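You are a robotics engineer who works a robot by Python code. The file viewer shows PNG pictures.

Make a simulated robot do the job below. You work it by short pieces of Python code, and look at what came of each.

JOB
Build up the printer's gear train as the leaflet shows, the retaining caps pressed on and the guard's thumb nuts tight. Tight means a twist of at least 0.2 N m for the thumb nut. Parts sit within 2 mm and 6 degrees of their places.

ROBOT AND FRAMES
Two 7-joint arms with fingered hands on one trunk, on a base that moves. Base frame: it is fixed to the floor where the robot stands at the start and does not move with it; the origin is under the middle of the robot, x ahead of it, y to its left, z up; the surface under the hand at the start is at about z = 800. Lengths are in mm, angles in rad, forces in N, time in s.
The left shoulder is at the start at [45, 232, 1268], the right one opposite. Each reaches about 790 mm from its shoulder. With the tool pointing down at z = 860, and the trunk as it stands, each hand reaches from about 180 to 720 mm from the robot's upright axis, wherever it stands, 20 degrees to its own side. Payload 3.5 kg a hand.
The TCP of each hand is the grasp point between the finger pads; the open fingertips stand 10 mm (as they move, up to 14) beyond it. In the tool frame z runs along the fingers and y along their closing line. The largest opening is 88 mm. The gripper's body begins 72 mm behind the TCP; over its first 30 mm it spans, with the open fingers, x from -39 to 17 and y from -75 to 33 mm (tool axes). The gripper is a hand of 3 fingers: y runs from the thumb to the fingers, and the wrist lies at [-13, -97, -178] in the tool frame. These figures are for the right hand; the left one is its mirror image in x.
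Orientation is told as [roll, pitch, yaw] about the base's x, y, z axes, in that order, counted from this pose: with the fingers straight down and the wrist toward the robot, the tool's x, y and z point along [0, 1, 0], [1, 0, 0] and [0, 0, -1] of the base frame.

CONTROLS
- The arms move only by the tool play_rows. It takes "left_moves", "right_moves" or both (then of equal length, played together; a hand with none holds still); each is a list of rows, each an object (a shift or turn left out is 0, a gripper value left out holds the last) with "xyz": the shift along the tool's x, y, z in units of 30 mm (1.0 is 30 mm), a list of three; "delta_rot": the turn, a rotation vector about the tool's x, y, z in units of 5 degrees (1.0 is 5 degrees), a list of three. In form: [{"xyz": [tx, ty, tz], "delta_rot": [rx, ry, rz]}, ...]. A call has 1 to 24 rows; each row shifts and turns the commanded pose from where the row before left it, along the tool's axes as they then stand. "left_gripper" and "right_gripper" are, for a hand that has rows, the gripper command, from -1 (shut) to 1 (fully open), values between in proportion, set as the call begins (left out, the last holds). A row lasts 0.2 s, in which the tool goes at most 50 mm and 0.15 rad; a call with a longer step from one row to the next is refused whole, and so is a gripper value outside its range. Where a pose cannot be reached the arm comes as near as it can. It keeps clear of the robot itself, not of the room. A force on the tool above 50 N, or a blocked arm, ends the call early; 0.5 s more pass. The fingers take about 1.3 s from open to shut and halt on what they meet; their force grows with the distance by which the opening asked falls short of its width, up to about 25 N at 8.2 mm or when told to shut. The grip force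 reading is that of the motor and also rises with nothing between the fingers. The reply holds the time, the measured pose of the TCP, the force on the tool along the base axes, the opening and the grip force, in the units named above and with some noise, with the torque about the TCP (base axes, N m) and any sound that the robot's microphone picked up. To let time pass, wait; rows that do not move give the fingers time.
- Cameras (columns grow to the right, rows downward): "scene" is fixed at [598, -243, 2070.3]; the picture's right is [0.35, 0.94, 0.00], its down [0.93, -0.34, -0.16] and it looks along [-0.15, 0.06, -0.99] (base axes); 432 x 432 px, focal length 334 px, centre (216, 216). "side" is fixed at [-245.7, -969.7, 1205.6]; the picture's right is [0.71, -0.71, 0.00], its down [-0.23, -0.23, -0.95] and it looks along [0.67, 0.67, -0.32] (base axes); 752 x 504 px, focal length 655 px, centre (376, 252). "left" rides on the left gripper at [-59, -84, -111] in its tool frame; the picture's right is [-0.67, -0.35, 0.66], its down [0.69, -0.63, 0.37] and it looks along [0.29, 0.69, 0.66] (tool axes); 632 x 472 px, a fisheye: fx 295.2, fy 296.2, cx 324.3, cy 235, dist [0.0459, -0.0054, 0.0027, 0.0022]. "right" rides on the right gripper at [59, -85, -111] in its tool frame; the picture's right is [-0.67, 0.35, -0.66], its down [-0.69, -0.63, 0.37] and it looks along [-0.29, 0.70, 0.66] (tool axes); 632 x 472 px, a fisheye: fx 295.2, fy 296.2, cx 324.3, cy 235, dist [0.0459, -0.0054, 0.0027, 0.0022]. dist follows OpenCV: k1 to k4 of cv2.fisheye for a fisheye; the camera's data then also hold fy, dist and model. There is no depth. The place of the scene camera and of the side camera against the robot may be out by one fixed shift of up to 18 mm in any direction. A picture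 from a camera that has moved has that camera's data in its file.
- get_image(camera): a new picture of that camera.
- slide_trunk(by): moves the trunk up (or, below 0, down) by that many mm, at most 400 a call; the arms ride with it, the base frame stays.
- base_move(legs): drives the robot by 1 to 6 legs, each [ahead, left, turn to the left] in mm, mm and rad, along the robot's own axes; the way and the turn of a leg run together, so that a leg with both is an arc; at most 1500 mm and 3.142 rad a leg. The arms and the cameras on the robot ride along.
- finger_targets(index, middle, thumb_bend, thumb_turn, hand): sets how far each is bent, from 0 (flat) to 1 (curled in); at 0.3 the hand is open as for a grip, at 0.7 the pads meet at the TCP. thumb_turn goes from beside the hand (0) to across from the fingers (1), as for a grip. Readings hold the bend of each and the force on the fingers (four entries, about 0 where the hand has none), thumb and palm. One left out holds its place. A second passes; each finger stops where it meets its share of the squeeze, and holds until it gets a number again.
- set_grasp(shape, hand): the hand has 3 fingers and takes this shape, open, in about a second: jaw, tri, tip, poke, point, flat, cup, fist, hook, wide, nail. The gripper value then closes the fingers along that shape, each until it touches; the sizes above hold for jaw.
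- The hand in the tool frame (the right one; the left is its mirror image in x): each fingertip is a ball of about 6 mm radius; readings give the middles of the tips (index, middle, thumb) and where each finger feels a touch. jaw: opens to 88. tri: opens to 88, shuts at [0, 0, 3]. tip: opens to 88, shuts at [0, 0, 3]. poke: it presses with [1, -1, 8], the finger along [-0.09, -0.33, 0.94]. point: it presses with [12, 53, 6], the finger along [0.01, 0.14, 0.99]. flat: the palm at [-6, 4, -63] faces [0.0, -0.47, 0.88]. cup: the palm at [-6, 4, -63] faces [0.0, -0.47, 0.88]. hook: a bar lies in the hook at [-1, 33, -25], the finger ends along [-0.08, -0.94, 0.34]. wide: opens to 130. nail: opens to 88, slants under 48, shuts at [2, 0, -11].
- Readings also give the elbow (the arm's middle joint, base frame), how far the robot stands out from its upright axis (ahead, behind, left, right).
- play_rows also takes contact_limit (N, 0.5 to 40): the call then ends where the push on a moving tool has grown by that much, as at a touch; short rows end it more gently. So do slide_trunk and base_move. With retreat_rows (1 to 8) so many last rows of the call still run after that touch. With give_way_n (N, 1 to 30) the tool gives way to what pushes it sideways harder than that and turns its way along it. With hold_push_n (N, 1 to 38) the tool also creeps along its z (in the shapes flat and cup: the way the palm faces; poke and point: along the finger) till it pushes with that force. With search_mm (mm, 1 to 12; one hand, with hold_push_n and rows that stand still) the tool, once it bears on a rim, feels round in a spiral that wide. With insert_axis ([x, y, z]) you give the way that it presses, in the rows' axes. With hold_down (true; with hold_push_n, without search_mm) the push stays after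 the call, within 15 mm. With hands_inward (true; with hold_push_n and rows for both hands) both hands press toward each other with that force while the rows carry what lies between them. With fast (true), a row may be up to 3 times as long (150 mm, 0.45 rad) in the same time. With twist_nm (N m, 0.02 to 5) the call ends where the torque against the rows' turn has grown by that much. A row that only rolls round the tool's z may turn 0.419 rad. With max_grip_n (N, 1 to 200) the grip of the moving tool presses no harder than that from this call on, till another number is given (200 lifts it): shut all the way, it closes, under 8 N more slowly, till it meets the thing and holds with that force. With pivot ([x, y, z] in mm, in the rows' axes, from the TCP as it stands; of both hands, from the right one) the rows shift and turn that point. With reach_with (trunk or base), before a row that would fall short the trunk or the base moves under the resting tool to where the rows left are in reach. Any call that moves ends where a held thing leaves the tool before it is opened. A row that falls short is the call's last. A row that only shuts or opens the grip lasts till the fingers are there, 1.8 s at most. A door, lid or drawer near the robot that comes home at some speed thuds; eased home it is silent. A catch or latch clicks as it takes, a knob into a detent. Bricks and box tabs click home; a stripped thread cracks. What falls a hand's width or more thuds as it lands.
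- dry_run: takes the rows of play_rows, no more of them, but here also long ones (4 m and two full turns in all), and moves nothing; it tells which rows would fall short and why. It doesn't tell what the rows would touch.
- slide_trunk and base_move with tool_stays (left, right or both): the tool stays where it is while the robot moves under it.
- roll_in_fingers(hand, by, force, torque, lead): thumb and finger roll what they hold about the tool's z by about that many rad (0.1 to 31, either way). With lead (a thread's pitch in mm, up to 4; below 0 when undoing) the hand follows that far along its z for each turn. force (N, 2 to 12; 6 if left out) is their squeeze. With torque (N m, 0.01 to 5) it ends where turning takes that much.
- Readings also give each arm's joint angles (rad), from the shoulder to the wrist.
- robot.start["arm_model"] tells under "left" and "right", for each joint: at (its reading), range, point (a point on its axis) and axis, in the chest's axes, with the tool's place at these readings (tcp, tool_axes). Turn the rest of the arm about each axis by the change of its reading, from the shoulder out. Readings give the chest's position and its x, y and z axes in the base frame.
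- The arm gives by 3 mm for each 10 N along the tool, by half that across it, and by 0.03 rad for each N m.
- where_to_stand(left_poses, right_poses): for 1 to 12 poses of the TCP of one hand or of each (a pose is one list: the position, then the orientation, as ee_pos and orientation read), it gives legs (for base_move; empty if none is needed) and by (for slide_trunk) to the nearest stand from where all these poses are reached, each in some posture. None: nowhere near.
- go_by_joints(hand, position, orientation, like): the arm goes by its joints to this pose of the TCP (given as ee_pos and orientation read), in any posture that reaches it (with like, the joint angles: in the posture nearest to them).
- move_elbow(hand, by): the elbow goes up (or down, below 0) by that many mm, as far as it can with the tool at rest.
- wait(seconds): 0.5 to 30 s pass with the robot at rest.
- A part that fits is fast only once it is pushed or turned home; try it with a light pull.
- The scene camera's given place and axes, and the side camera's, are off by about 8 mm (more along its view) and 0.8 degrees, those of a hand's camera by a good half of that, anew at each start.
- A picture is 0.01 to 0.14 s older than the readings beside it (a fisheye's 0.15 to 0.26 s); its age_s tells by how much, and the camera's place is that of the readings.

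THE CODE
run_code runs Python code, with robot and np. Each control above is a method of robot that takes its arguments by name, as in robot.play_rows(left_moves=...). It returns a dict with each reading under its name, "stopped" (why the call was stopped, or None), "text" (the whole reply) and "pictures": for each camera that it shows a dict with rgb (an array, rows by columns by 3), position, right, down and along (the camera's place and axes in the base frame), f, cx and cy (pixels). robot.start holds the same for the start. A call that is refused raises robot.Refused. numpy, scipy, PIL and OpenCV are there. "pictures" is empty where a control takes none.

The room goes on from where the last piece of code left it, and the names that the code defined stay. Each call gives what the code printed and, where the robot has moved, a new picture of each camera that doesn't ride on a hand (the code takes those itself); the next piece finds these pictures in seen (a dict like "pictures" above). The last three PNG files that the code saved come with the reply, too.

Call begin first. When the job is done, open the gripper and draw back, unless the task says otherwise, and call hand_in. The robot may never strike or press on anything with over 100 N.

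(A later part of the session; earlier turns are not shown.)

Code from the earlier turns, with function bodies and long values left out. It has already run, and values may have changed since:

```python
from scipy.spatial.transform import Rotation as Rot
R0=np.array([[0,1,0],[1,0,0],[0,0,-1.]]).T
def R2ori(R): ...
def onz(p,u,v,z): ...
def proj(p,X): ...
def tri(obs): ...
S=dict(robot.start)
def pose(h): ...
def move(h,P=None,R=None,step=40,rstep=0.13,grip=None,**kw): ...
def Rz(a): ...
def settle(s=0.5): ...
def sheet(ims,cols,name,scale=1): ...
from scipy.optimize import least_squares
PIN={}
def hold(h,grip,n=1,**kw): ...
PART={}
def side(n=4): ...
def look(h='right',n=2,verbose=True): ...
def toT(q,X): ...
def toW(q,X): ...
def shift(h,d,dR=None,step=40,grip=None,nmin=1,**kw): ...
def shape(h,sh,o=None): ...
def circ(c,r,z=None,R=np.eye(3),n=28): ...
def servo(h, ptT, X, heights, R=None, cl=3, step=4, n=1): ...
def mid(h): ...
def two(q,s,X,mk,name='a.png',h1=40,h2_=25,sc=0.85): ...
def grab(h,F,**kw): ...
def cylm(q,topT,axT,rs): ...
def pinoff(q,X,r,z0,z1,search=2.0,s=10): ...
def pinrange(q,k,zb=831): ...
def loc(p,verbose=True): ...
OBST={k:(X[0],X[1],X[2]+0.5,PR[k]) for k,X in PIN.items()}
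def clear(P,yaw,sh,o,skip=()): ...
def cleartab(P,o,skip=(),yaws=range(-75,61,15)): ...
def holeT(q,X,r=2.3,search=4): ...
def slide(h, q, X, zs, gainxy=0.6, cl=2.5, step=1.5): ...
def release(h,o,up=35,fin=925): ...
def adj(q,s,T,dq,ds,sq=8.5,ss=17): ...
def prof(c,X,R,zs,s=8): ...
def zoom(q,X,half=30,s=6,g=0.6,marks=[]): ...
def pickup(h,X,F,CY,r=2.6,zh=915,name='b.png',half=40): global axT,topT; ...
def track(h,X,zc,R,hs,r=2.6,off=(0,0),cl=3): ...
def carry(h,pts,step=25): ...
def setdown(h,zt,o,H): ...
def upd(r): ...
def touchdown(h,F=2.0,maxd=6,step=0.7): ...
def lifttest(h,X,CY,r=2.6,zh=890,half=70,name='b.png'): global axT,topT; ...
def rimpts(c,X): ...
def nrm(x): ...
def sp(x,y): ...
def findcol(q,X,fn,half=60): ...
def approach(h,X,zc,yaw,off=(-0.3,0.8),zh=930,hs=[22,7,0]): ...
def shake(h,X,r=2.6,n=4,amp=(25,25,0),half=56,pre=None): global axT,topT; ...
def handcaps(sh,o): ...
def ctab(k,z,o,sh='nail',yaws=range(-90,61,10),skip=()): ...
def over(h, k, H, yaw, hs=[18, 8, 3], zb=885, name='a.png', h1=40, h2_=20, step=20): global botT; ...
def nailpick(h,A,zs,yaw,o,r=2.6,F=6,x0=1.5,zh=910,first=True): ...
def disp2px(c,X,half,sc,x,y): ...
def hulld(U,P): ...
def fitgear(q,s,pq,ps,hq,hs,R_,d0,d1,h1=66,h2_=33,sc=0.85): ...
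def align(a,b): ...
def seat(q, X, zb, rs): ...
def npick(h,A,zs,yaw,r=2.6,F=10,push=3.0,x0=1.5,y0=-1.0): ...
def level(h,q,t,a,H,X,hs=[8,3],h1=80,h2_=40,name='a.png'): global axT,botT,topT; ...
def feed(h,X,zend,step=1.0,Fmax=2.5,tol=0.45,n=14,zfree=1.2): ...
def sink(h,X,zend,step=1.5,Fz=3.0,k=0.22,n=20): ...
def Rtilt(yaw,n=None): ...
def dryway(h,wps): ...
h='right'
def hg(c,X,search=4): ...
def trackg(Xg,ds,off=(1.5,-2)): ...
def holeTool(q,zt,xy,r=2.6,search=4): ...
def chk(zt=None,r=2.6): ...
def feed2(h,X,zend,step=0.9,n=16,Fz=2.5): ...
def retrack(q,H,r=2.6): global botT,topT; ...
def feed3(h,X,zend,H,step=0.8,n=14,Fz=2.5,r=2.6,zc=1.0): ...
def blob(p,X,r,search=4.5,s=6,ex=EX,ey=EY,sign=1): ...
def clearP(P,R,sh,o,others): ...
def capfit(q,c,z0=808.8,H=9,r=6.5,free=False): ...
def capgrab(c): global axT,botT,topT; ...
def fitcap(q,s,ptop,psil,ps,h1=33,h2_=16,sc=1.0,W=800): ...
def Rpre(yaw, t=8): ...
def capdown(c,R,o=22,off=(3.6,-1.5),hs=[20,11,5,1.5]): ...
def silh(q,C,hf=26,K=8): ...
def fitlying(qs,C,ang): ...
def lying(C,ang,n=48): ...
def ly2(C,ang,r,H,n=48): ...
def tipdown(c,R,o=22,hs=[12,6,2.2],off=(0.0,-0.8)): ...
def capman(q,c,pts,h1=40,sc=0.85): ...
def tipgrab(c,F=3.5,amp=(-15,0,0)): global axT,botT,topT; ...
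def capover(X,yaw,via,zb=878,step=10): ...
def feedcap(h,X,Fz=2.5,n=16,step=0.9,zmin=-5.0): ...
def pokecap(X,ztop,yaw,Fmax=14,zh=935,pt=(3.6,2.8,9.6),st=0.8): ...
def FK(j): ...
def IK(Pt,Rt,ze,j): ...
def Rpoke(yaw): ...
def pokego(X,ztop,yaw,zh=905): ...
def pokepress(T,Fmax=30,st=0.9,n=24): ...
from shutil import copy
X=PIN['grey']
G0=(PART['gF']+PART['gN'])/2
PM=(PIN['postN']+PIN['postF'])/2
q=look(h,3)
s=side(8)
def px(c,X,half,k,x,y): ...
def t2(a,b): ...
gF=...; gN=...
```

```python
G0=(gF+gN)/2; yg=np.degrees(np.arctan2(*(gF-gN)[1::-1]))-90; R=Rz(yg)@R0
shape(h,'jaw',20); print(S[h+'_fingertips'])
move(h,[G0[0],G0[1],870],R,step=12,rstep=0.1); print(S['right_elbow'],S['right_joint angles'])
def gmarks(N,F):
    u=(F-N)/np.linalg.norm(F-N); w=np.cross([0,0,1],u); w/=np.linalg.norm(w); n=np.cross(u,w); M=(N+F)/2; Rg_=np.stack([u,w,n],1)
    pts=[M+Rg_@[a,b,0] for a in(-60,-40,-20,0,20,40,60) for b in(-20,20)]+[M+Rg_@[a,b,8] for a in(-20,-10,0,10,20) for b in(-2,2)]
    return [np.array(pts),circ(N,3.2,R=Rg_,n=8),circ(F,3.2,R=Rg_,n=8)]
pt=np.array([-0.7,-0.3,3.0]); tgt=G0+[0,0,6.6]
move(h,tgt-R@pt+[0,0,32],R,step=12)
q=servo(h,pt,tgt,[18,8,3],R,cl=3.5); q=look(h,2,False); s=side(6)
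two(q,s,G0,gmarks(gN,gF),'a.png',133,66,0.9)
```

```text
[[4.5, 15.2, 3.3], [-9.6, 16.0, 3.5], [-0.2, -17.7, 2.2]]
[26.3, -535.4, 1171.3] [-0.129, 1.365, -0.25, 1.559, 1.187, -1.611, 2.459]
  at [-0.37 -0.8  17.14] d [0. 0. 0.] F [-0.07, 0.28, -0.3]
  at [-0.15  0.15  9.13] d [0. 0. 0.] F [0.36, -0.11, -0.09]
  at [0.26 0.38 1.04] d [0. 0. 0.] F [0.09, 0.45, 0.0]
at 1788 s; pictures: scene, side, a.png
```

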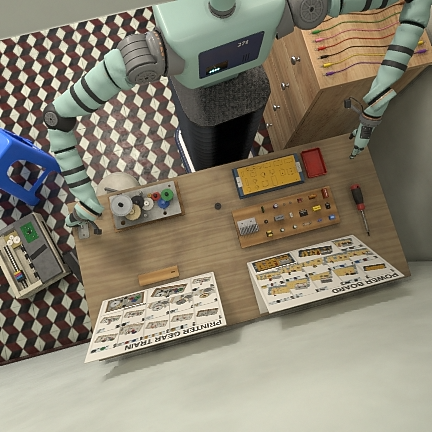

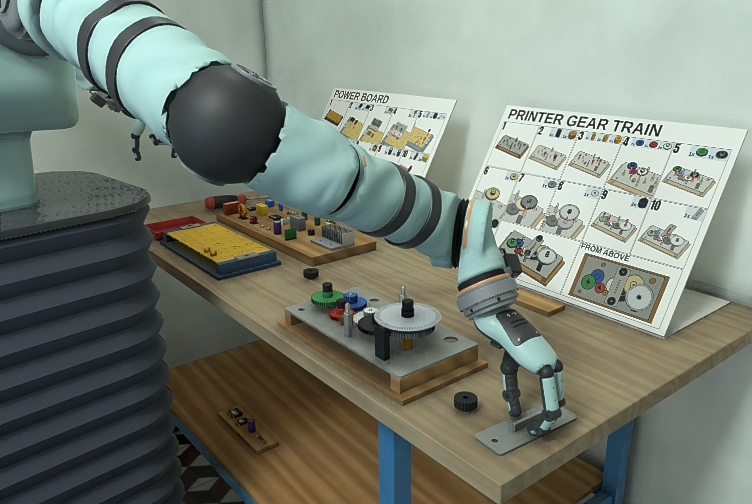

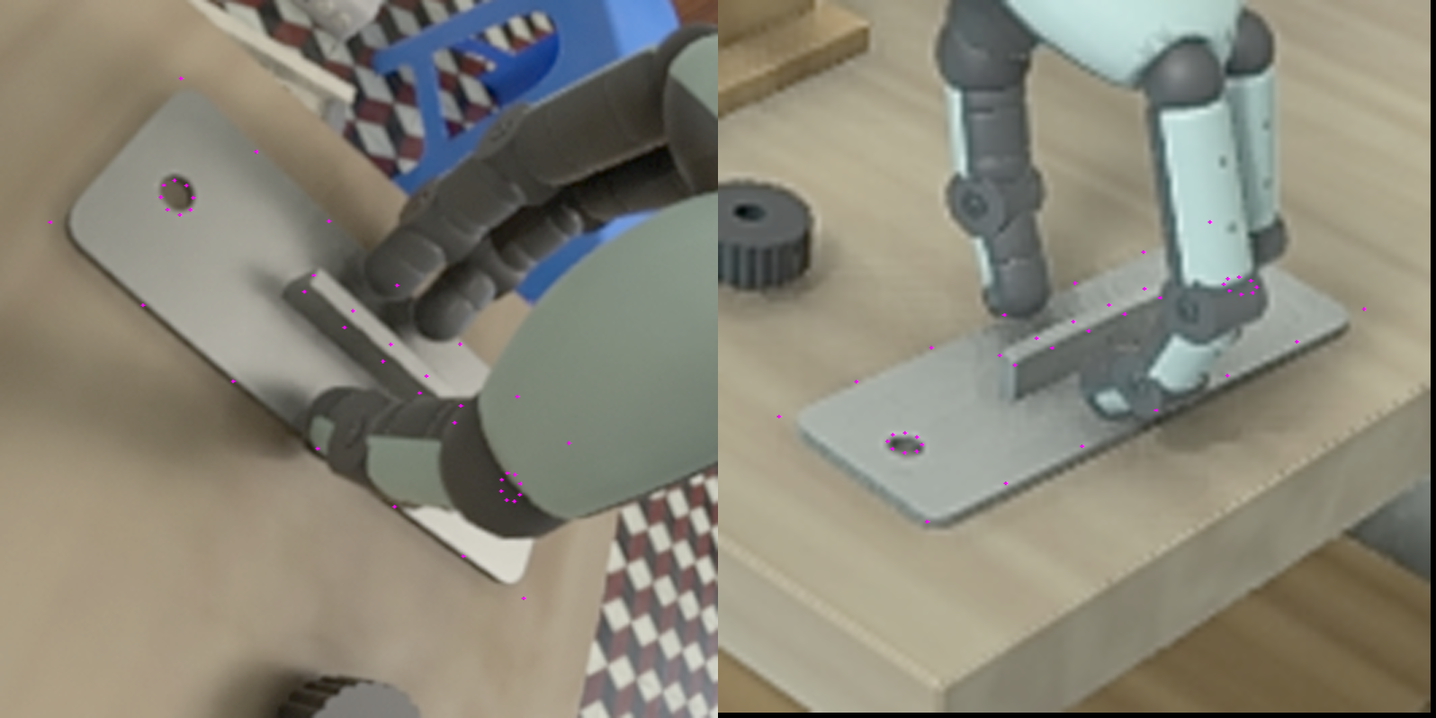

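```python
touchdown(h,0.7,4,0.7)
hold(h,-1,3,max_grip_n=12,hold_push_n=1.5); settle(1.0); print(S[h+'_opening'],S[h+'_fingertips'],S[h+'_finger forces'],S[h+'_touch'],S[h+'_mean force'])
q=look(h,2,False); FT=toT(q,gF); NT=toT(q,gN); print(FT,NT)
shift(h,[0,0,6],step=2); settle(2.0); print(S[h+'_opening'],S[h+'_fingertips'],S[h+'_finger forces'],S[h+'_touch'],S[h+'_mean force'])
q=look(h,2,False); s=side(6); two(q,s,toW(q,(FT+NT)/2),gmarks(toW(q,NT),toW(q,FT)),'a.png',133,66,0.9)
```

```text
z [279.5, -661.6, 813.1] [-0.11, -0.01, 0.08] [0.1, 0.0, 0.0, 0.0, 0.1, 0.0] None
   z [281.3, -661.2, 811.5] [-0.13, 0.39, 2.1] [0.8, 0.1, 0.1, 0.1, 1.0, 0.0] [[8.4, 16.1, 10.2], None, [0.2, -19.8, 10.6]]
0.1 [[6.0, 3.8, 2.3], [-9.9, 4.9, 2.8], [-0.4, -6.9, 1.6]] [8.2, 3.7, 0.0, 0.0, 11.8, 0.0] [[5.8, 1.4, 4.5], [-9.7, 0.6, 3.9], [0.0, -4.3, 2.6]] [-0.06, -0.29, 0.24]
[45.63  0.2  10.67] [-47.16   0.4   10.67]
0.1 [[6.8, 3.5, 2.6], [-8.5, 4.9, 3.3], [0.5, -8.0, 3.5]] [7.8, 4.3, 0.0, 0.0, 12.7, 0.0] [[7.3, -1.6, 2.5], [-10.2, 0.8, 3.0], [-0.7, -4.4, 2.9]] [0.0, -0.06, -1.14]
at 1796 s; pictures: scene, side, a.png
```

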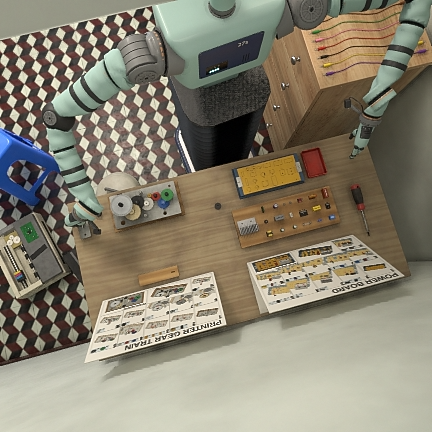

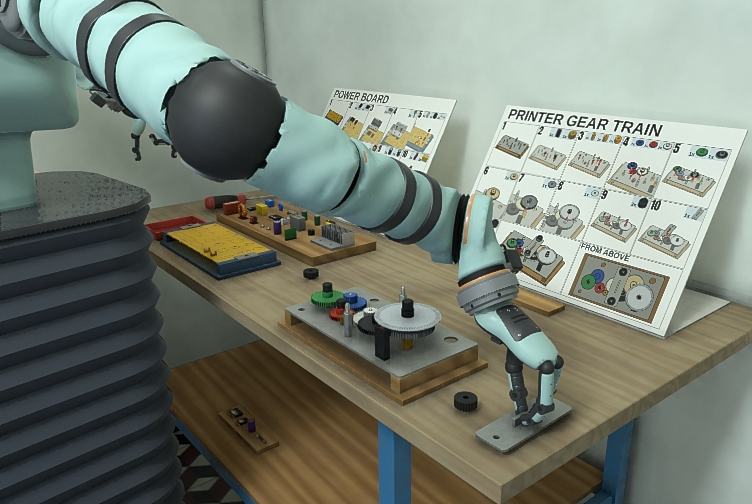

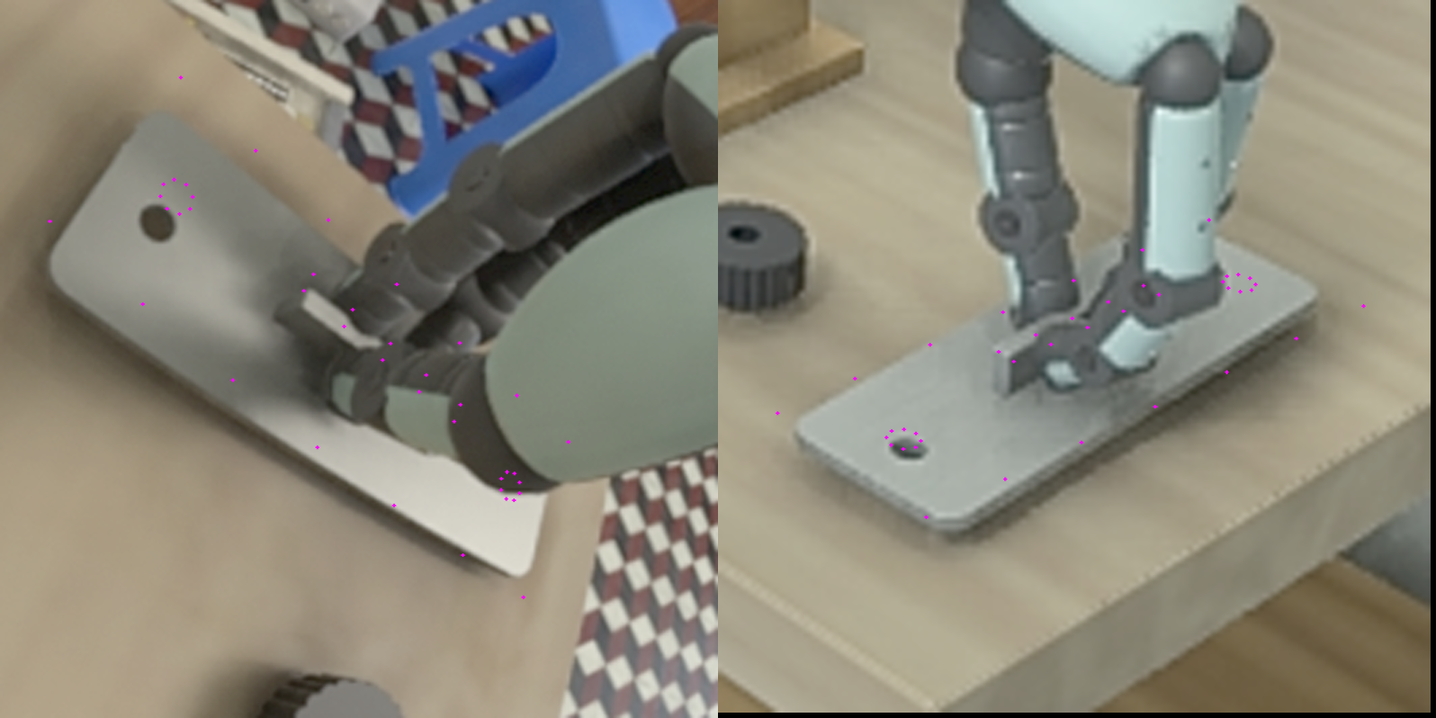

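```python
def gout(r=5.0,a=59.6,b=19.9):
    pts=[]
    for sx,sy,a0 in((1,1,0),(-1,1,90),(-1,-1,180),(1,-1,270)):
        for t in np.linspace(a0,a0+90,5): pts.append([sx*(a-r)+r*np.cos(np.radians(t)),sy*(b-r)+r*np.sin(np.radians(t))])
    P=np.array(pts); out=[]
    for i in range(len(P)):
        n=max(1,int(np.linalg.norm(P[(i+1)%len(P)]-P[i])/6))
        for t in np.arange(n)/n: out.append(P[i]*(1-t)+P[(i+1)%len(P)]*t)
    return np.array(out)
GO=gout(); HS2=46.3
def gpts(q,GT,GR,M): return toW(q,GT+np.atleast_2d(M)@GR.T)   # guard frame: x to far hole, z up, origin at top-face centre
def gm(q,GT,GR):
    o=np.c_[GO[::2],np.zeros(len(GO[::2]))]; rib=np.array([[a,b,8] for a in(-20,-10,0,10,20) for b in(-2,2)])
    return [gpts(q,GT,GR,np.vstack([o,rib,circ([HS2,0,0],3.2,n=8),circ([-HS2,0,0],3.2,n=8)]))]
def segd(poly,P):
    A=poly; B=np.roll(poly,-1,0); d=B-A; out=[]
    for p in P:
        t=np.clip(((p-A)*d).sum(1)/(d*d).sum(1),0,1); e=p-(A+t[:,None]*d); i=np.argmin((e*e).sum(1)); out.append(np.sign(d[i,0]*e[i,1]-d[i,1]*e[i,0])*np.linalg.norm(e[i]))
    return np.array(out)
def fitguard(q,s,Xc,eq,es,kq,ks,h1=133,h2_=66,sc=0.9,W=718):
    Eq=np.array([disp2px(q,Xc,h1,sc,*a) for a in eq]); Es=np.array([disp2px(s,Xc,h2_,sc,a[0]-W,a[1]) for a in es])
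    Kq=[(m,disp2px(q,Xc,h1,sc,*a)) for m,a in kq]; Ks=[(m,disp2px(s,Xc,h2_,sc,a[0]-W,a[1])) for m,a in ks]
    o=np.c_[GO,np.zeros(len(GO))]
    def un(x): return GT+x[:3],Rot.from_rotvec(np.radians(x[3:])).as_matrix()@GR
    def f(x):
        T,Rr=un(x); r=[x[:3]/4,x[3:]/8]; O=gpts(q,T,Rr,o)
        if len(Eq): r.append(segd(proj(q,O),Eq)/0.7)
        if len(Es): r.append(segd(proj(s,O),Es)/0.5)
        r+=[(proj(q,gpts(q,T,Rr,m)[0])-p)/0.4 for m,p in Kq]+[(proj(s,gpts(q,T,Rr,m)[0])-p)/0.3 for m,p in Ks]
        return np.concatenate(r)
    so=least_squares(f,np.zeros(6),loss='soft_l1'); print('guard',so.x,'rms',np.sqrt(np.mean(so.fun**2)).round(2),'sd',np.sqrt(np.diag(np.linalg.inv(so.jac.T@so.jac)))); return un(so.x)
GT=(FT+NT)/2; GR=np.diag([1.,-1,-1]); Xc=toW(q,GT)
GT,GR=fitguard(q,s,Xc,[(50,262),(100,178),(160,110),(250,183),(320,245),(130,345),(260,428),(400,515),(515,574),(540,520)],[(797,428),(870,387),(980,327),(880,482),(945,520),(1050,460),(1200,368),(1315,295),(1260,258)],
  [([HS2,0,0],(158,222)),([20,2,8],(302,298)),([20,-2,8],(311,289))],[([-HS2,0,0],(908,447)),([-20,2,8],(996,349)),([-20,-2,8],(1008,355))])
print(GT,np.degrees(Rot.from_matrix(GR@np.diag([1.,-1,-1])).as_rotvec()))
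i1=zoom(q,Xc,133,3,marks=gm(q,GT,GR))
shift(h,[0,0,14],step=6); shift(h,[50,25,0],step=12); settle(2); q=look(h,2,False); s=side(6); print(S[h+'_finger forces'],S[h+'_touch'])
sheet([i1,zoom(q,toW(q,GT),133,3,marks=gm(q,GT,GR)),zoom(s,toW(q,GT),66,6,marks=gm(q,GT,GR))],3,'a.png',0.8)
```

```text
guard [-0.24 -2.64 -0.42  3.14  0.81 -5.45] rms 2.86 sd [0.24 0.3  0.28 1.22 0.35 0.29]
[-1.01 -2.34 10.25] [ 3.14  0.81 -5.45]
[9.4, 4.2, 0.0, 0.0, 14.0, 0.1] [[9.9, -2.0, 2.4], [-8.8, 0.3, 2.6], [4.2, -5.7, 3.3]]
at 1801 s; pictures: scene, side, a.png
```

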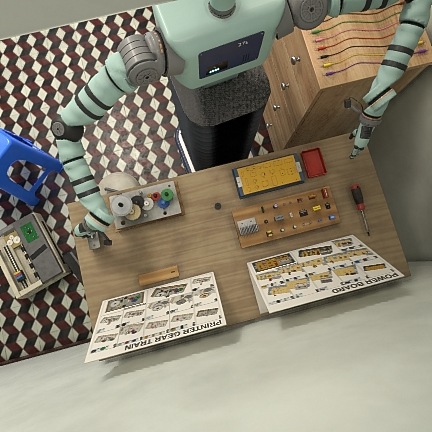

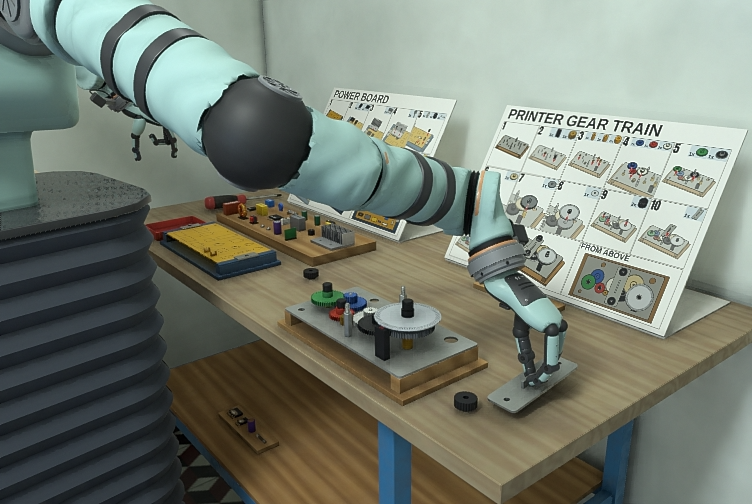

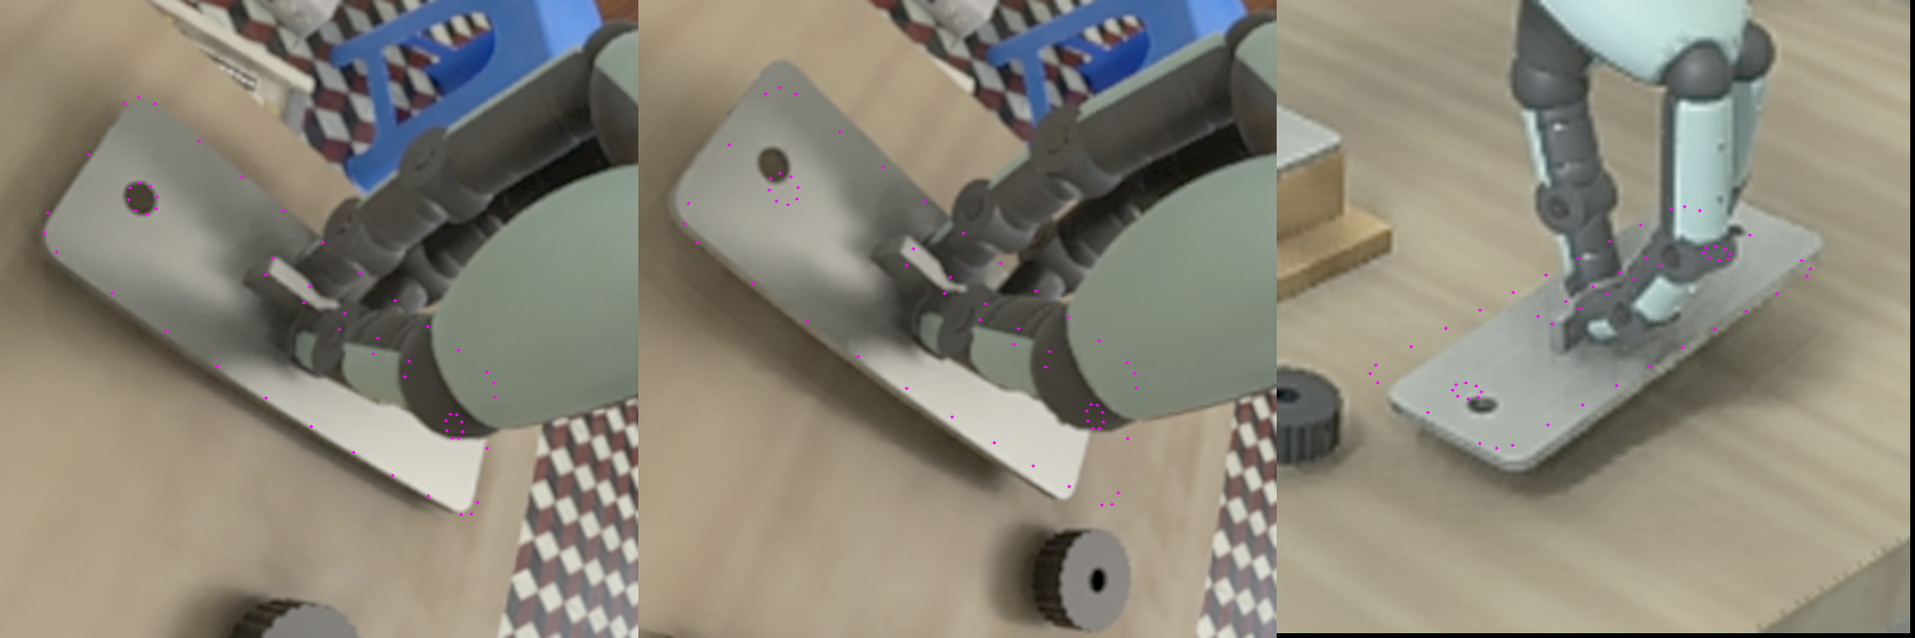

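```python
ims=[]
for i in range(2):
    settle(2); q=look(h,2,False); print(S[h+'_fingertips'],S[h+'_finger forces'],S[h+'_touch']); ims.append(zoom(q,toW(q,GT),133,3))
s=side(6); Xc=toW(q,GT); two(q,s,Xc,[],'a.png',133,66,0.9); print(np.abs(ims[0].astype(float)-ims[1]).mean())
```

```text
[[6.5, 2.9, 3.3], [-9.1, 5.4, 3.2], [1.7, -7.6, 2.0]] [7.7, 4.1, 0.0, 0.0, 11.7, 0.0] [[5.6, 0.4, 3.1], [-8.9, 1.1, 2.7], [1.9, -3.2, 1.6]]
[[3.9, 4.2, 3.9], [-9.1, 5.4, 3.2], [0.1, -6.5, 2.1]] [7.8, 4.3, 0.0, 0.1, 12.7, 0.1] [[4.1, 1.4, 3.0], [-8.9, 0.5, 3.1], [1.5, -3.5, 3.1]]
5.209764699970478
at 1806 s; pictures: scene, side, a.png
```

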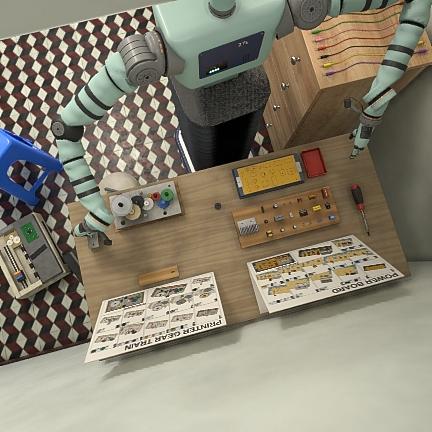

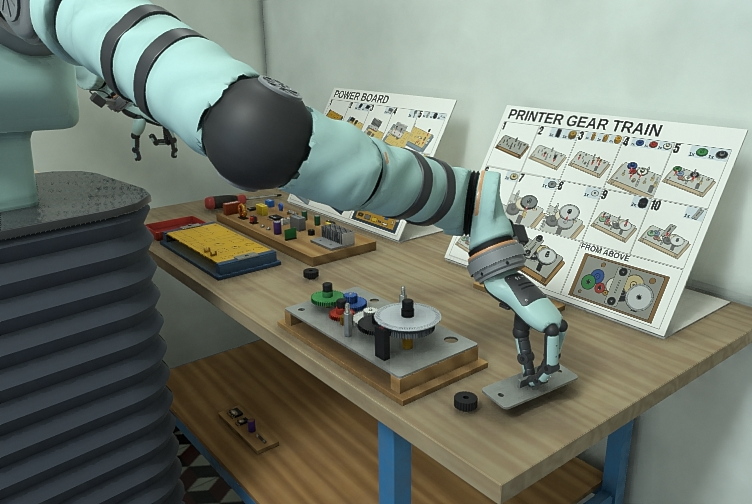

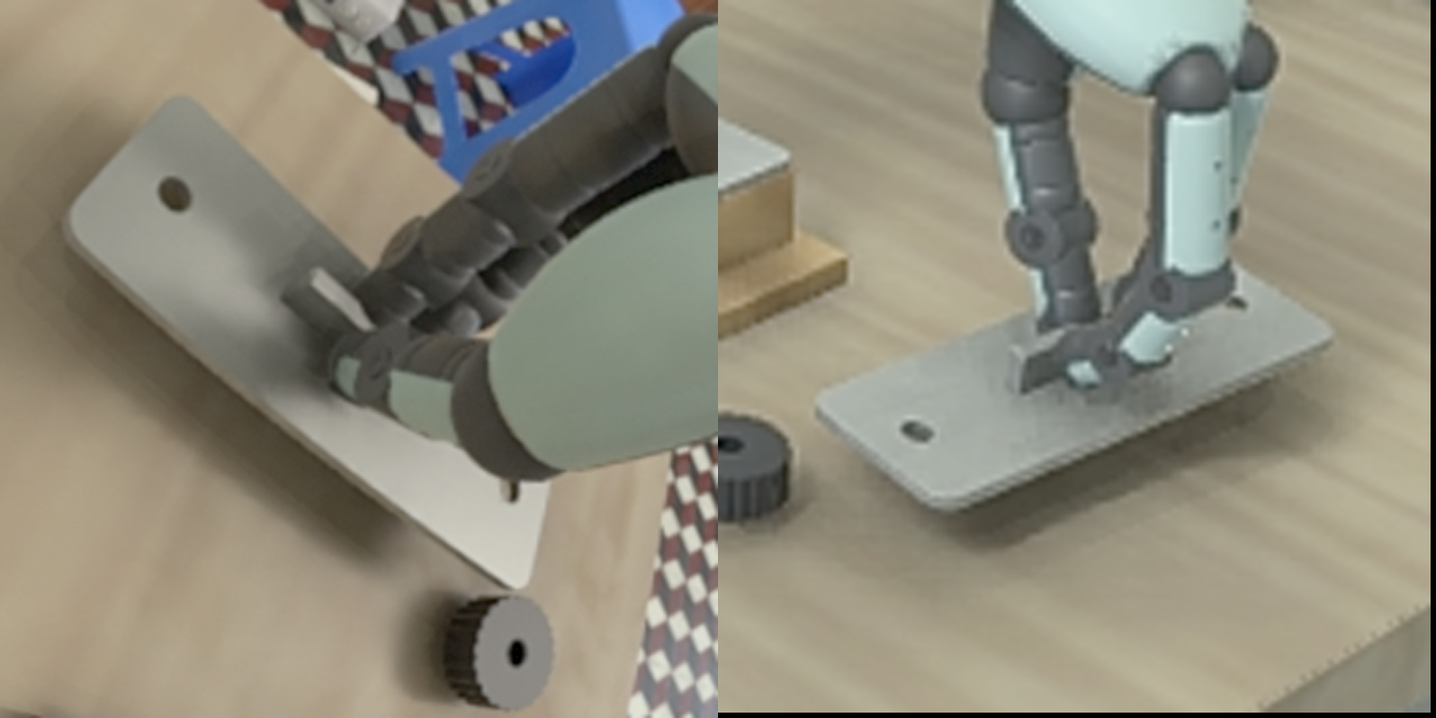

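```python
CLIP=False
def farhole(q,T):
    b=blob(q,toW(q,T),3.2,7,ex=q['Rv'][:,0],ey=q['Rv'][:,1]); return None if b is None else toT(q,b[2])
T=np.array([45.5,-1,10.3])
for i in range(10):
    q=look(h,1,False); T2=farhole(q,T); T=T if T2 is None else T2; print(round(S['time'],1),T2,S[h+'_finger forces'],[t[:2] for t in S[h+'_fingertips']],S[h+'_grasp_force'])
```

```text
1806.3 [45.33 -2.3  10.3 ] [7.8, 4.4, 0.0, 0.1, 12.6, 0.0] [[3.9, 4.2], [-9.1, 5.4], [0.1, -6.5]] 12.0
1806.8 [45.33 -2.29 10.3 ] [7.9, 4.7, 0.1, 0.0, 12.9, 0.0] [[3.9, 4.2], [-9.1, 5.4], [0.1, -6.5]] 11.9
1807.3 [45.14 -2.22 10.3 ] [7.9, 4.8, 0.0, 0.0, 12.9, 0.0] [[3.9, 4.2], [-9.1, 5.4], [0.1, -6.5]] 12.2
1807.8 [45.13 -2.22 10.3 ] [7.9, 4.8, 0.0, 0.0, 12.9, 0.0] [[3.9, 4.2], [-9.1, 5.4], [0.1, -6.5]] 12.0
1808.3 [45.14 -2.22 10.3 ] [7.9, 4.8, 0.0, 0.0, 12.9, 0.0] [[3.9, 4.2], [-9.1, 5.4], [0.1, -6.5]] 12.4
1808.8 [45.09 -2.67 10.3 ] [7.6, 4.5, 0.0, 0.0, 12.6, 0.0] [[3.9, 4.6], [-9.1, 5.4], [0.1, -6.5]] 12.2
1809.4 [45.07 -2.68 10.3 ] [7.6, 4.6, 0.0, 0.1, 12.6, 0.0] [[3.9, 4.6], [-9.1, 5.4], [0.1, -6.5]] 12.1
1809.9 [45.08 -2.68 10.3 ] [7.6, 4.6, 0.0, 0.1, 12.7, 0.0] [[3.9, 4.6], [-9.1, 5.4], [0.1, -6.5]] 11.1
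1810.4 [45.07 -2.67 10.3 ] [7.7, 4.6, 0.1, 0.1, 12.7, 0.0] [[3.9, 4.6], [-9.1, 5.4], [0.1, -6.5]] 11.7
1810.9 [45.08 -2.67 10.3 ] [7.6, 4.7, 0.1, 0.1, 12.7, 0.0] [[3.9, 4.6], [-9.1, 5.4], [0.1, -6.5]] 12.4
at 1811 s; pictures: scene, side
```

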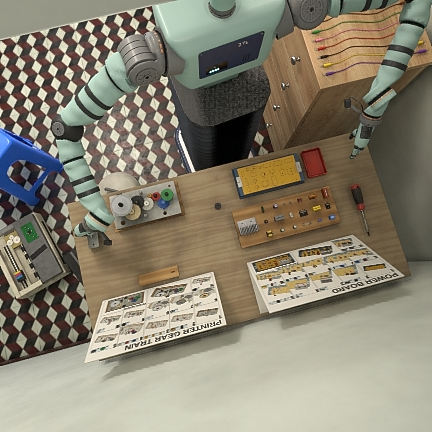

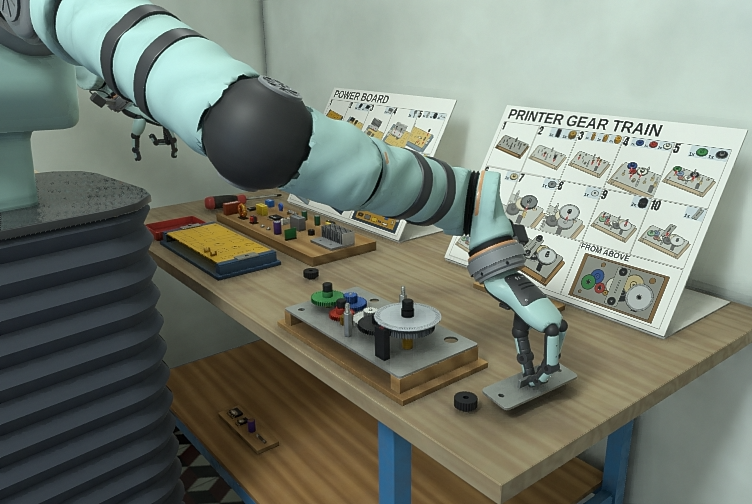

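```python
hold(h,-1,2,max_grip_n=7)
def gst():
    global T
    q=look(h,1,False); T2=farhole(q,T); T=T if T2 is None else T2; print(round(S['time'],1),T2,S[h+'_finger forces'],[t for t in S[h+'_fingertips']],S[h+'_mean force'][2]); return q
gst(); gst()
for P in([380,-615,826],[425,-590,826],[440,-560,826]):
    r=move(h,P,step=10); assert not r['stopped']; gst(); q=gst()
s=side(6); Xc=toW(q,GT); two(q,s,Xc,[],'a.png',133,66,0.9); print(S[h+'_elbow'],S[h+'_joint angles'])
```

```text
1812.2 [44.18 -6.72 10.3 ] [4.1, 3.4, 0.0, 0.0, 7.6, 0.1] [[5.3, 4.3, 4.6], [-9.1, 5.4, 3.2], [-0.8, -8.5, 2.5]] -1.45
1812.7 [44.18 -6.72 10.3 ] [4.1, 3.3, 0.0, 0.0, 7.6, 0.0] [[5.3, 4.3, 4.6], [-9.1, 5.4, 3.2], [-0.8, -8.5, 2.5]] -1.12
1814.7 [44.98 -5.98 10.3 ] [4.3, 3.2, 0.1, 0.0, 7.3, 0.1] [[5.3, 4.3, 4.6], [-9.1, 5.4, 3.2], [0.3, -8.2, 2.7]] -0.9
1815.2 [44.99 -5.98 10.3 ] [4.2, 3.2, 0.0, 0.1, 7.2, 0.0] [[5.3, 4.3, 4.6], [-9.1, 5.4, 3.2], [0.3, -8.2, 2.7]] -1.25
1817.3 [45.05 -5.94 10.3 ] [4.2, 3.2, 0.1, 0.1, 7.3, 0.1] [[5.3, 4.3, 4.6], [-9.1, 5.4, 3.2], [0.3, -8.2, 2.7]] -1.01
1817.8 [45.04 -5.95 10.3 ] [4.2, 3.2, 0.0, 0.0, 7.4, 0.0] [[5.3, 4.3, 4.6], [-9.1, 5.4, 3.2], [0.3, -8.2, 2.7]] -1.07
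1819.6 [45.24 -4.63 10.3 ] [4.7, 2.0, 0.0, 0.0, 7.0, 0.0] [[5.3, 4.3, 4.6], [-8.9, 4.4, 4.4], [-0.5, -8.2, 2.8]] -1.11
1820.2 [45.26 -4.57 10.3 ] [4.8, 2.2, 0.1, 0.0, 6.9, 0.0] [[5.3, 4.3, 4.6], [-8.9, 4.4, 4.4], [-0.5, -8.2, 2.8]] -1.49
[165.6, -457.8, 1080.8] [0.469, 0.897, -0.454, 1.154, 0.991, -1.888, 2.499]
at 1820 s; pictures: scene, side, a.png
```

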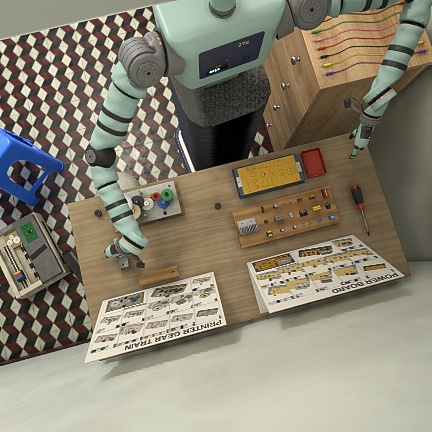

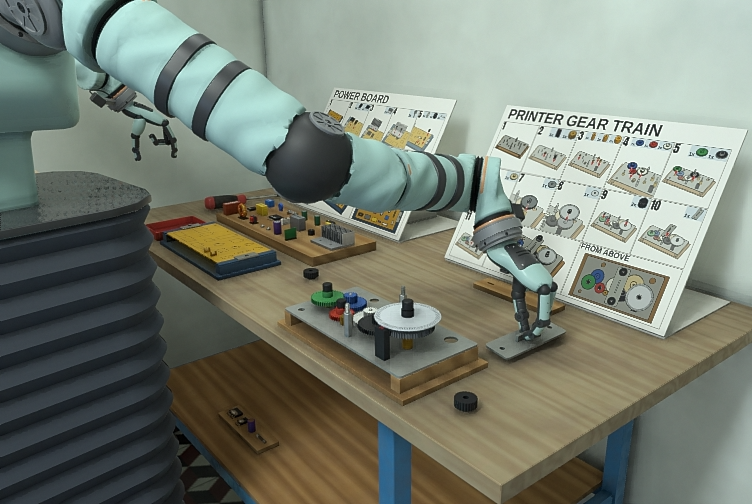

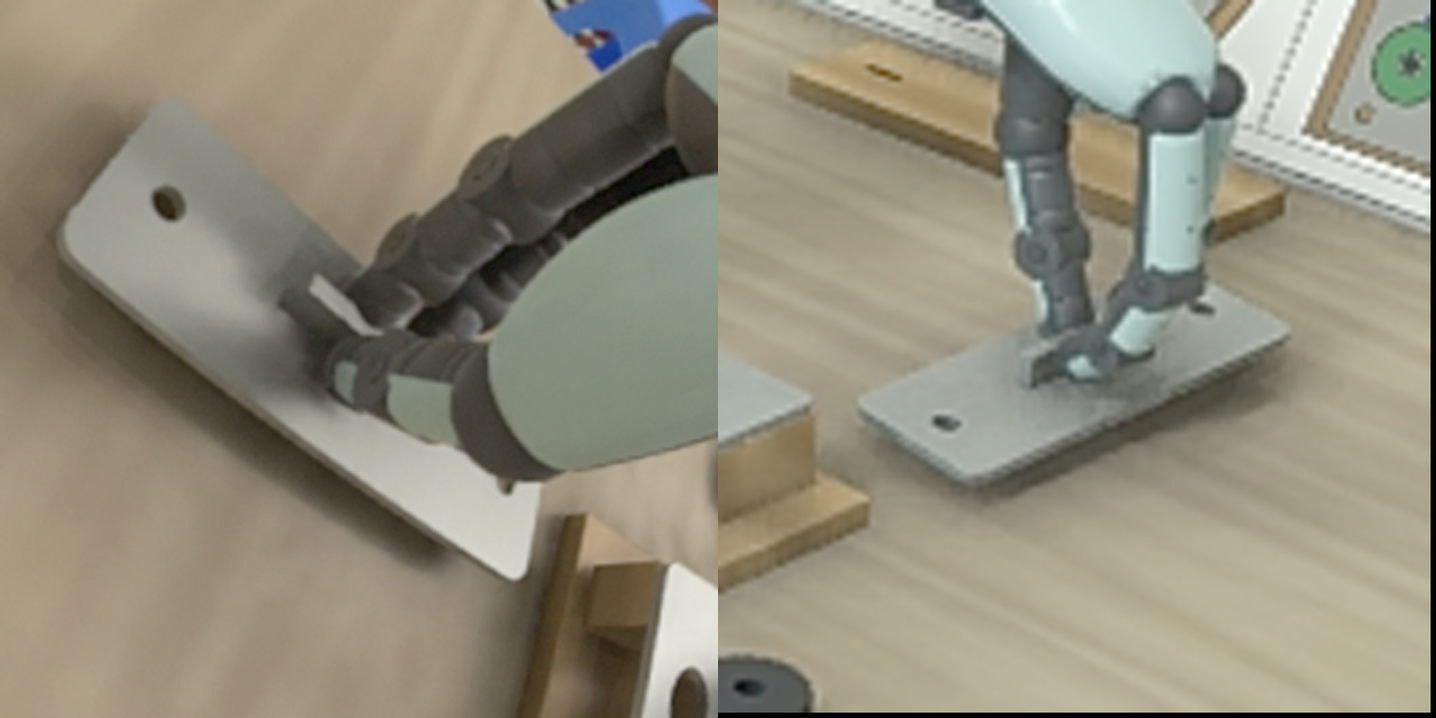

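```python
GT,GR=fitguard(q,s,Xc,[(59,238),(110,165),(165,99),(240,165),(320,245),(140,330),(270,422),(400,508),(515,577),(538,505)],[(860,402),(930,368),(1020,332),(910,440),(965,472),(1060,432),(1180,378),(1289,330),(1250,298)],
  [([HS2,0,0],(169,203)),([20,2,8],(308,287)),([20,-2,8],(318,274))],[([-HS2,0,0],(947,422)),([HS2,0,0],(1202,308))])
print(GT,np.degrees(Rot.from_matrix(GR@np.diag([1.,-1,-1])).as_rotvec()),S[h+'_touch'])
two(q,s,Xc,gm(q,GT,GR),'a.png',133,66,0.9)
```

```text
guard [-0.05  0.3   0.98  1.62  0.52  2.51] rms 3.02 sd [0.17 0.21 0.22 1.17 0.28 0.25]
[-1.05 -2.05 11.23] [ 4.72  1.47 -2.95] [[4.9, 0.2, 3.2], [-9.8, 1.3, 3.4], [0.7, -3.8, 3.2]]
at 1820 s; pictures: a.png
```

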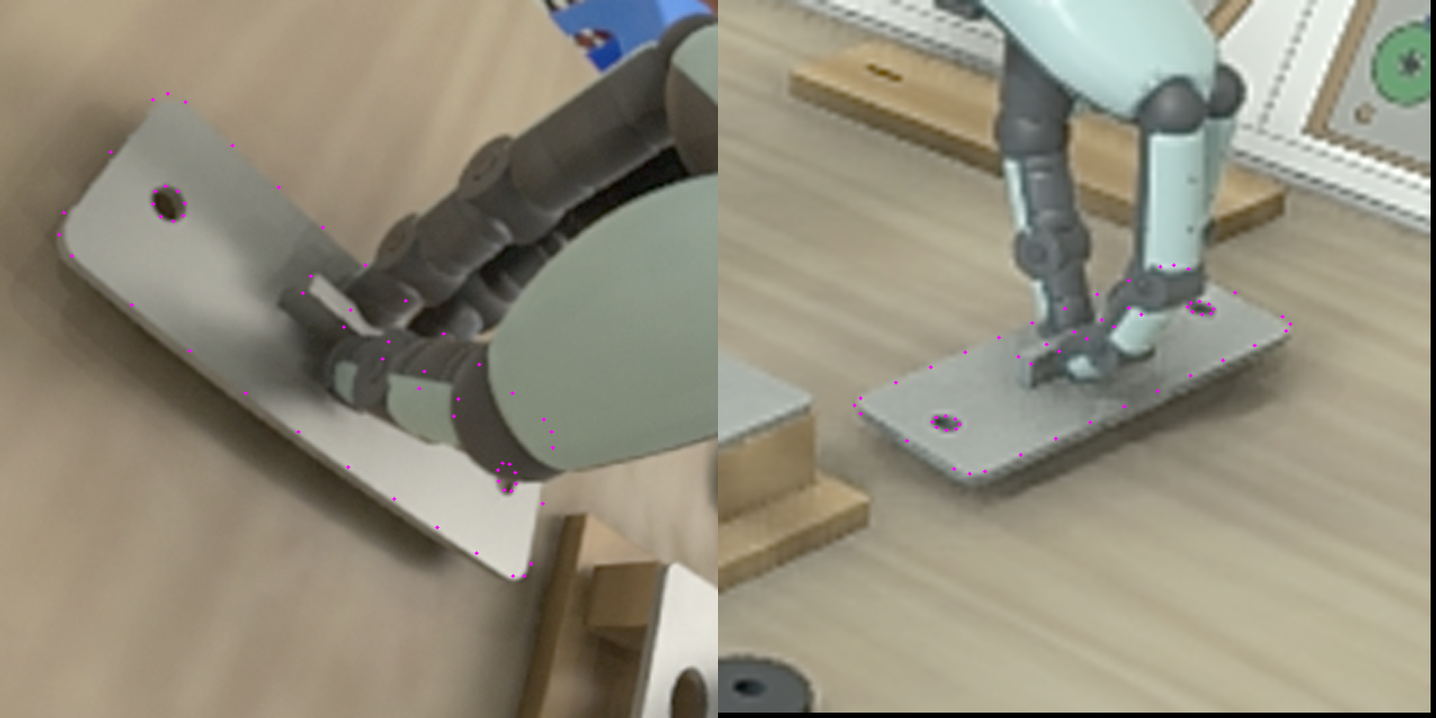

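```python
uP=(PIN['postF']-PIN['postN']); uP[2]=0; uP/=np.linalg.norm(uP); RP=np.stack([uP,np.cross([0,0,1],uP),[0,0,1]],1)
def gtarget(dz):  # hand pose that puts the guard's top-face centre dz above the stud tips
    R=RP@GR.T; return PM+[0,0,dz]-R@GT,R
Pg,Rg2=gtarget(22); print(Pg,np.degrees(R2ori(Rg2)))
print(dryway(h,[([440,-560,905],pose(h)[1]),([430,-425,905],Rg2),(Pg,Rg2),(gtarget(-12)[0],Rg2)]).split('\n')[0])
r=move(h,[440,-560,905],step=10); r=move(h,[425,-425,Pg[2]],Rg2,step=10,rstep=0.03); q=gst(); assert S[h+'_finger forces'][4]>3
r=move(h,Pg,Rg2,step=10); q=gst()
Pg,Rg2=gtarget(14); shift(h,Pg-q['Pv'],Rg2@q['Rv'].T,step=4,contact_limit=3.5); q=look(h,3); s=side(8); Xc=toW(q,GT)
two(q,s,Xc,gm(q,GT,GR)+[PIN['postF'],PIN['postN']],'a.png',133,50,1.0); print(S[h+'_elbow'],S[h+'_joint angles'])
```

```text
[ 303.7  -414.48  906.61] [ -1.35  -4.75 -99.76]
every row is in reach
1827.6 [40.   -3.02 10.3 ] [0.1, 0.0, 0.1, 0.1, 0.0, 0.0] [[3.6, 2.0, 2.9], [-9.1, 1.5, 2.2], [-0.9, -4.7, 1.2]] -0.03
Traceback (most recent call last):
  File "code207", line 6, in <module>
    r=move(h,[440,-560,905],step=10); r=move(h,[425,-425,Pg[2]],Rg2,step=10,rstep=0.03); q=gst(); assert S[h+'_finger forces'][4]>3
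                                                                                                         ^^^^^^^^^^^^^^^^^^^^^^^^^^
AssertionError
at 1828 s; pictures: scene, side
```

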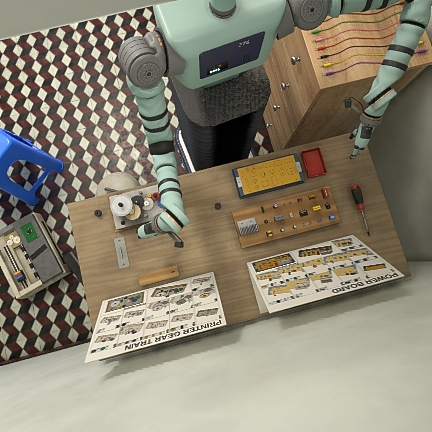

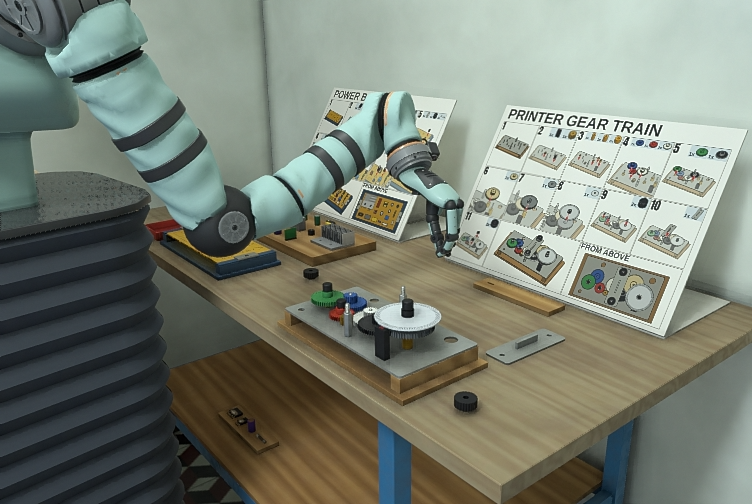

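```python
print(S[h+'_elbow'],S[h+'_joint angles'])
r=upd(robot.move_elbow(hand=h,by=150)); print(r['stopped'],S[h+'_elbow'],S[h+'_joint angles'])
shape(h,'nail',18)
s=side(8); gN=onz(s,502.5,354,802.4); gF=onz(s,549,336,802.4); G0=(gN+gF)/2; print(gN,gF)
move(h,[G0[0],G0[1]-10,880],Rz(-60)@R0,step=15,rstep=0.08); q=look(h,3); s=side(8); print(S[h+'_elbow'],S[h+'_joint angles'])
two(q,s,G0,gmarks(gN,gF),'a.png',133,66,0.9)
ctab(PM,858,16,'nail',yaws=[-105,-97,-90,83],skip=['postN','postF','postNh','postFh'])
```

```text
[165.8, -271.8, 973.8] [0.422, 0.126, 0.26, 1.66, 0.257, -2.525, 2.255]
None [193.2, -187.3, 991.0] [0.571, -0.183, 0.641, 1.667, -0.429, -2.033, 1.712]
[ 393.57 -551.25  802.4 ] [ 479.98 -566.88  802.4 ]
loc n 12 [] pins [] [] d [-0.13  1.86  0.35  1.44 -0.24 -0.39]
  tcp vis [ 434.86 -569.3   878.9 ] [ -0.07   0.16 -60.24] read [ 435.3 -571.   878.3]
[130.5, -358.1, 983.3] [0.309, 0.375, 0.56, 1.524, 0.354, -1.651, 1.033]
[ 302.59 -413.16  873.28] -105:0(discG) -97:1(discG) -90:3(discG) 83:-5(discG)
at 1836 s; pictures: scene, side, a.png
```

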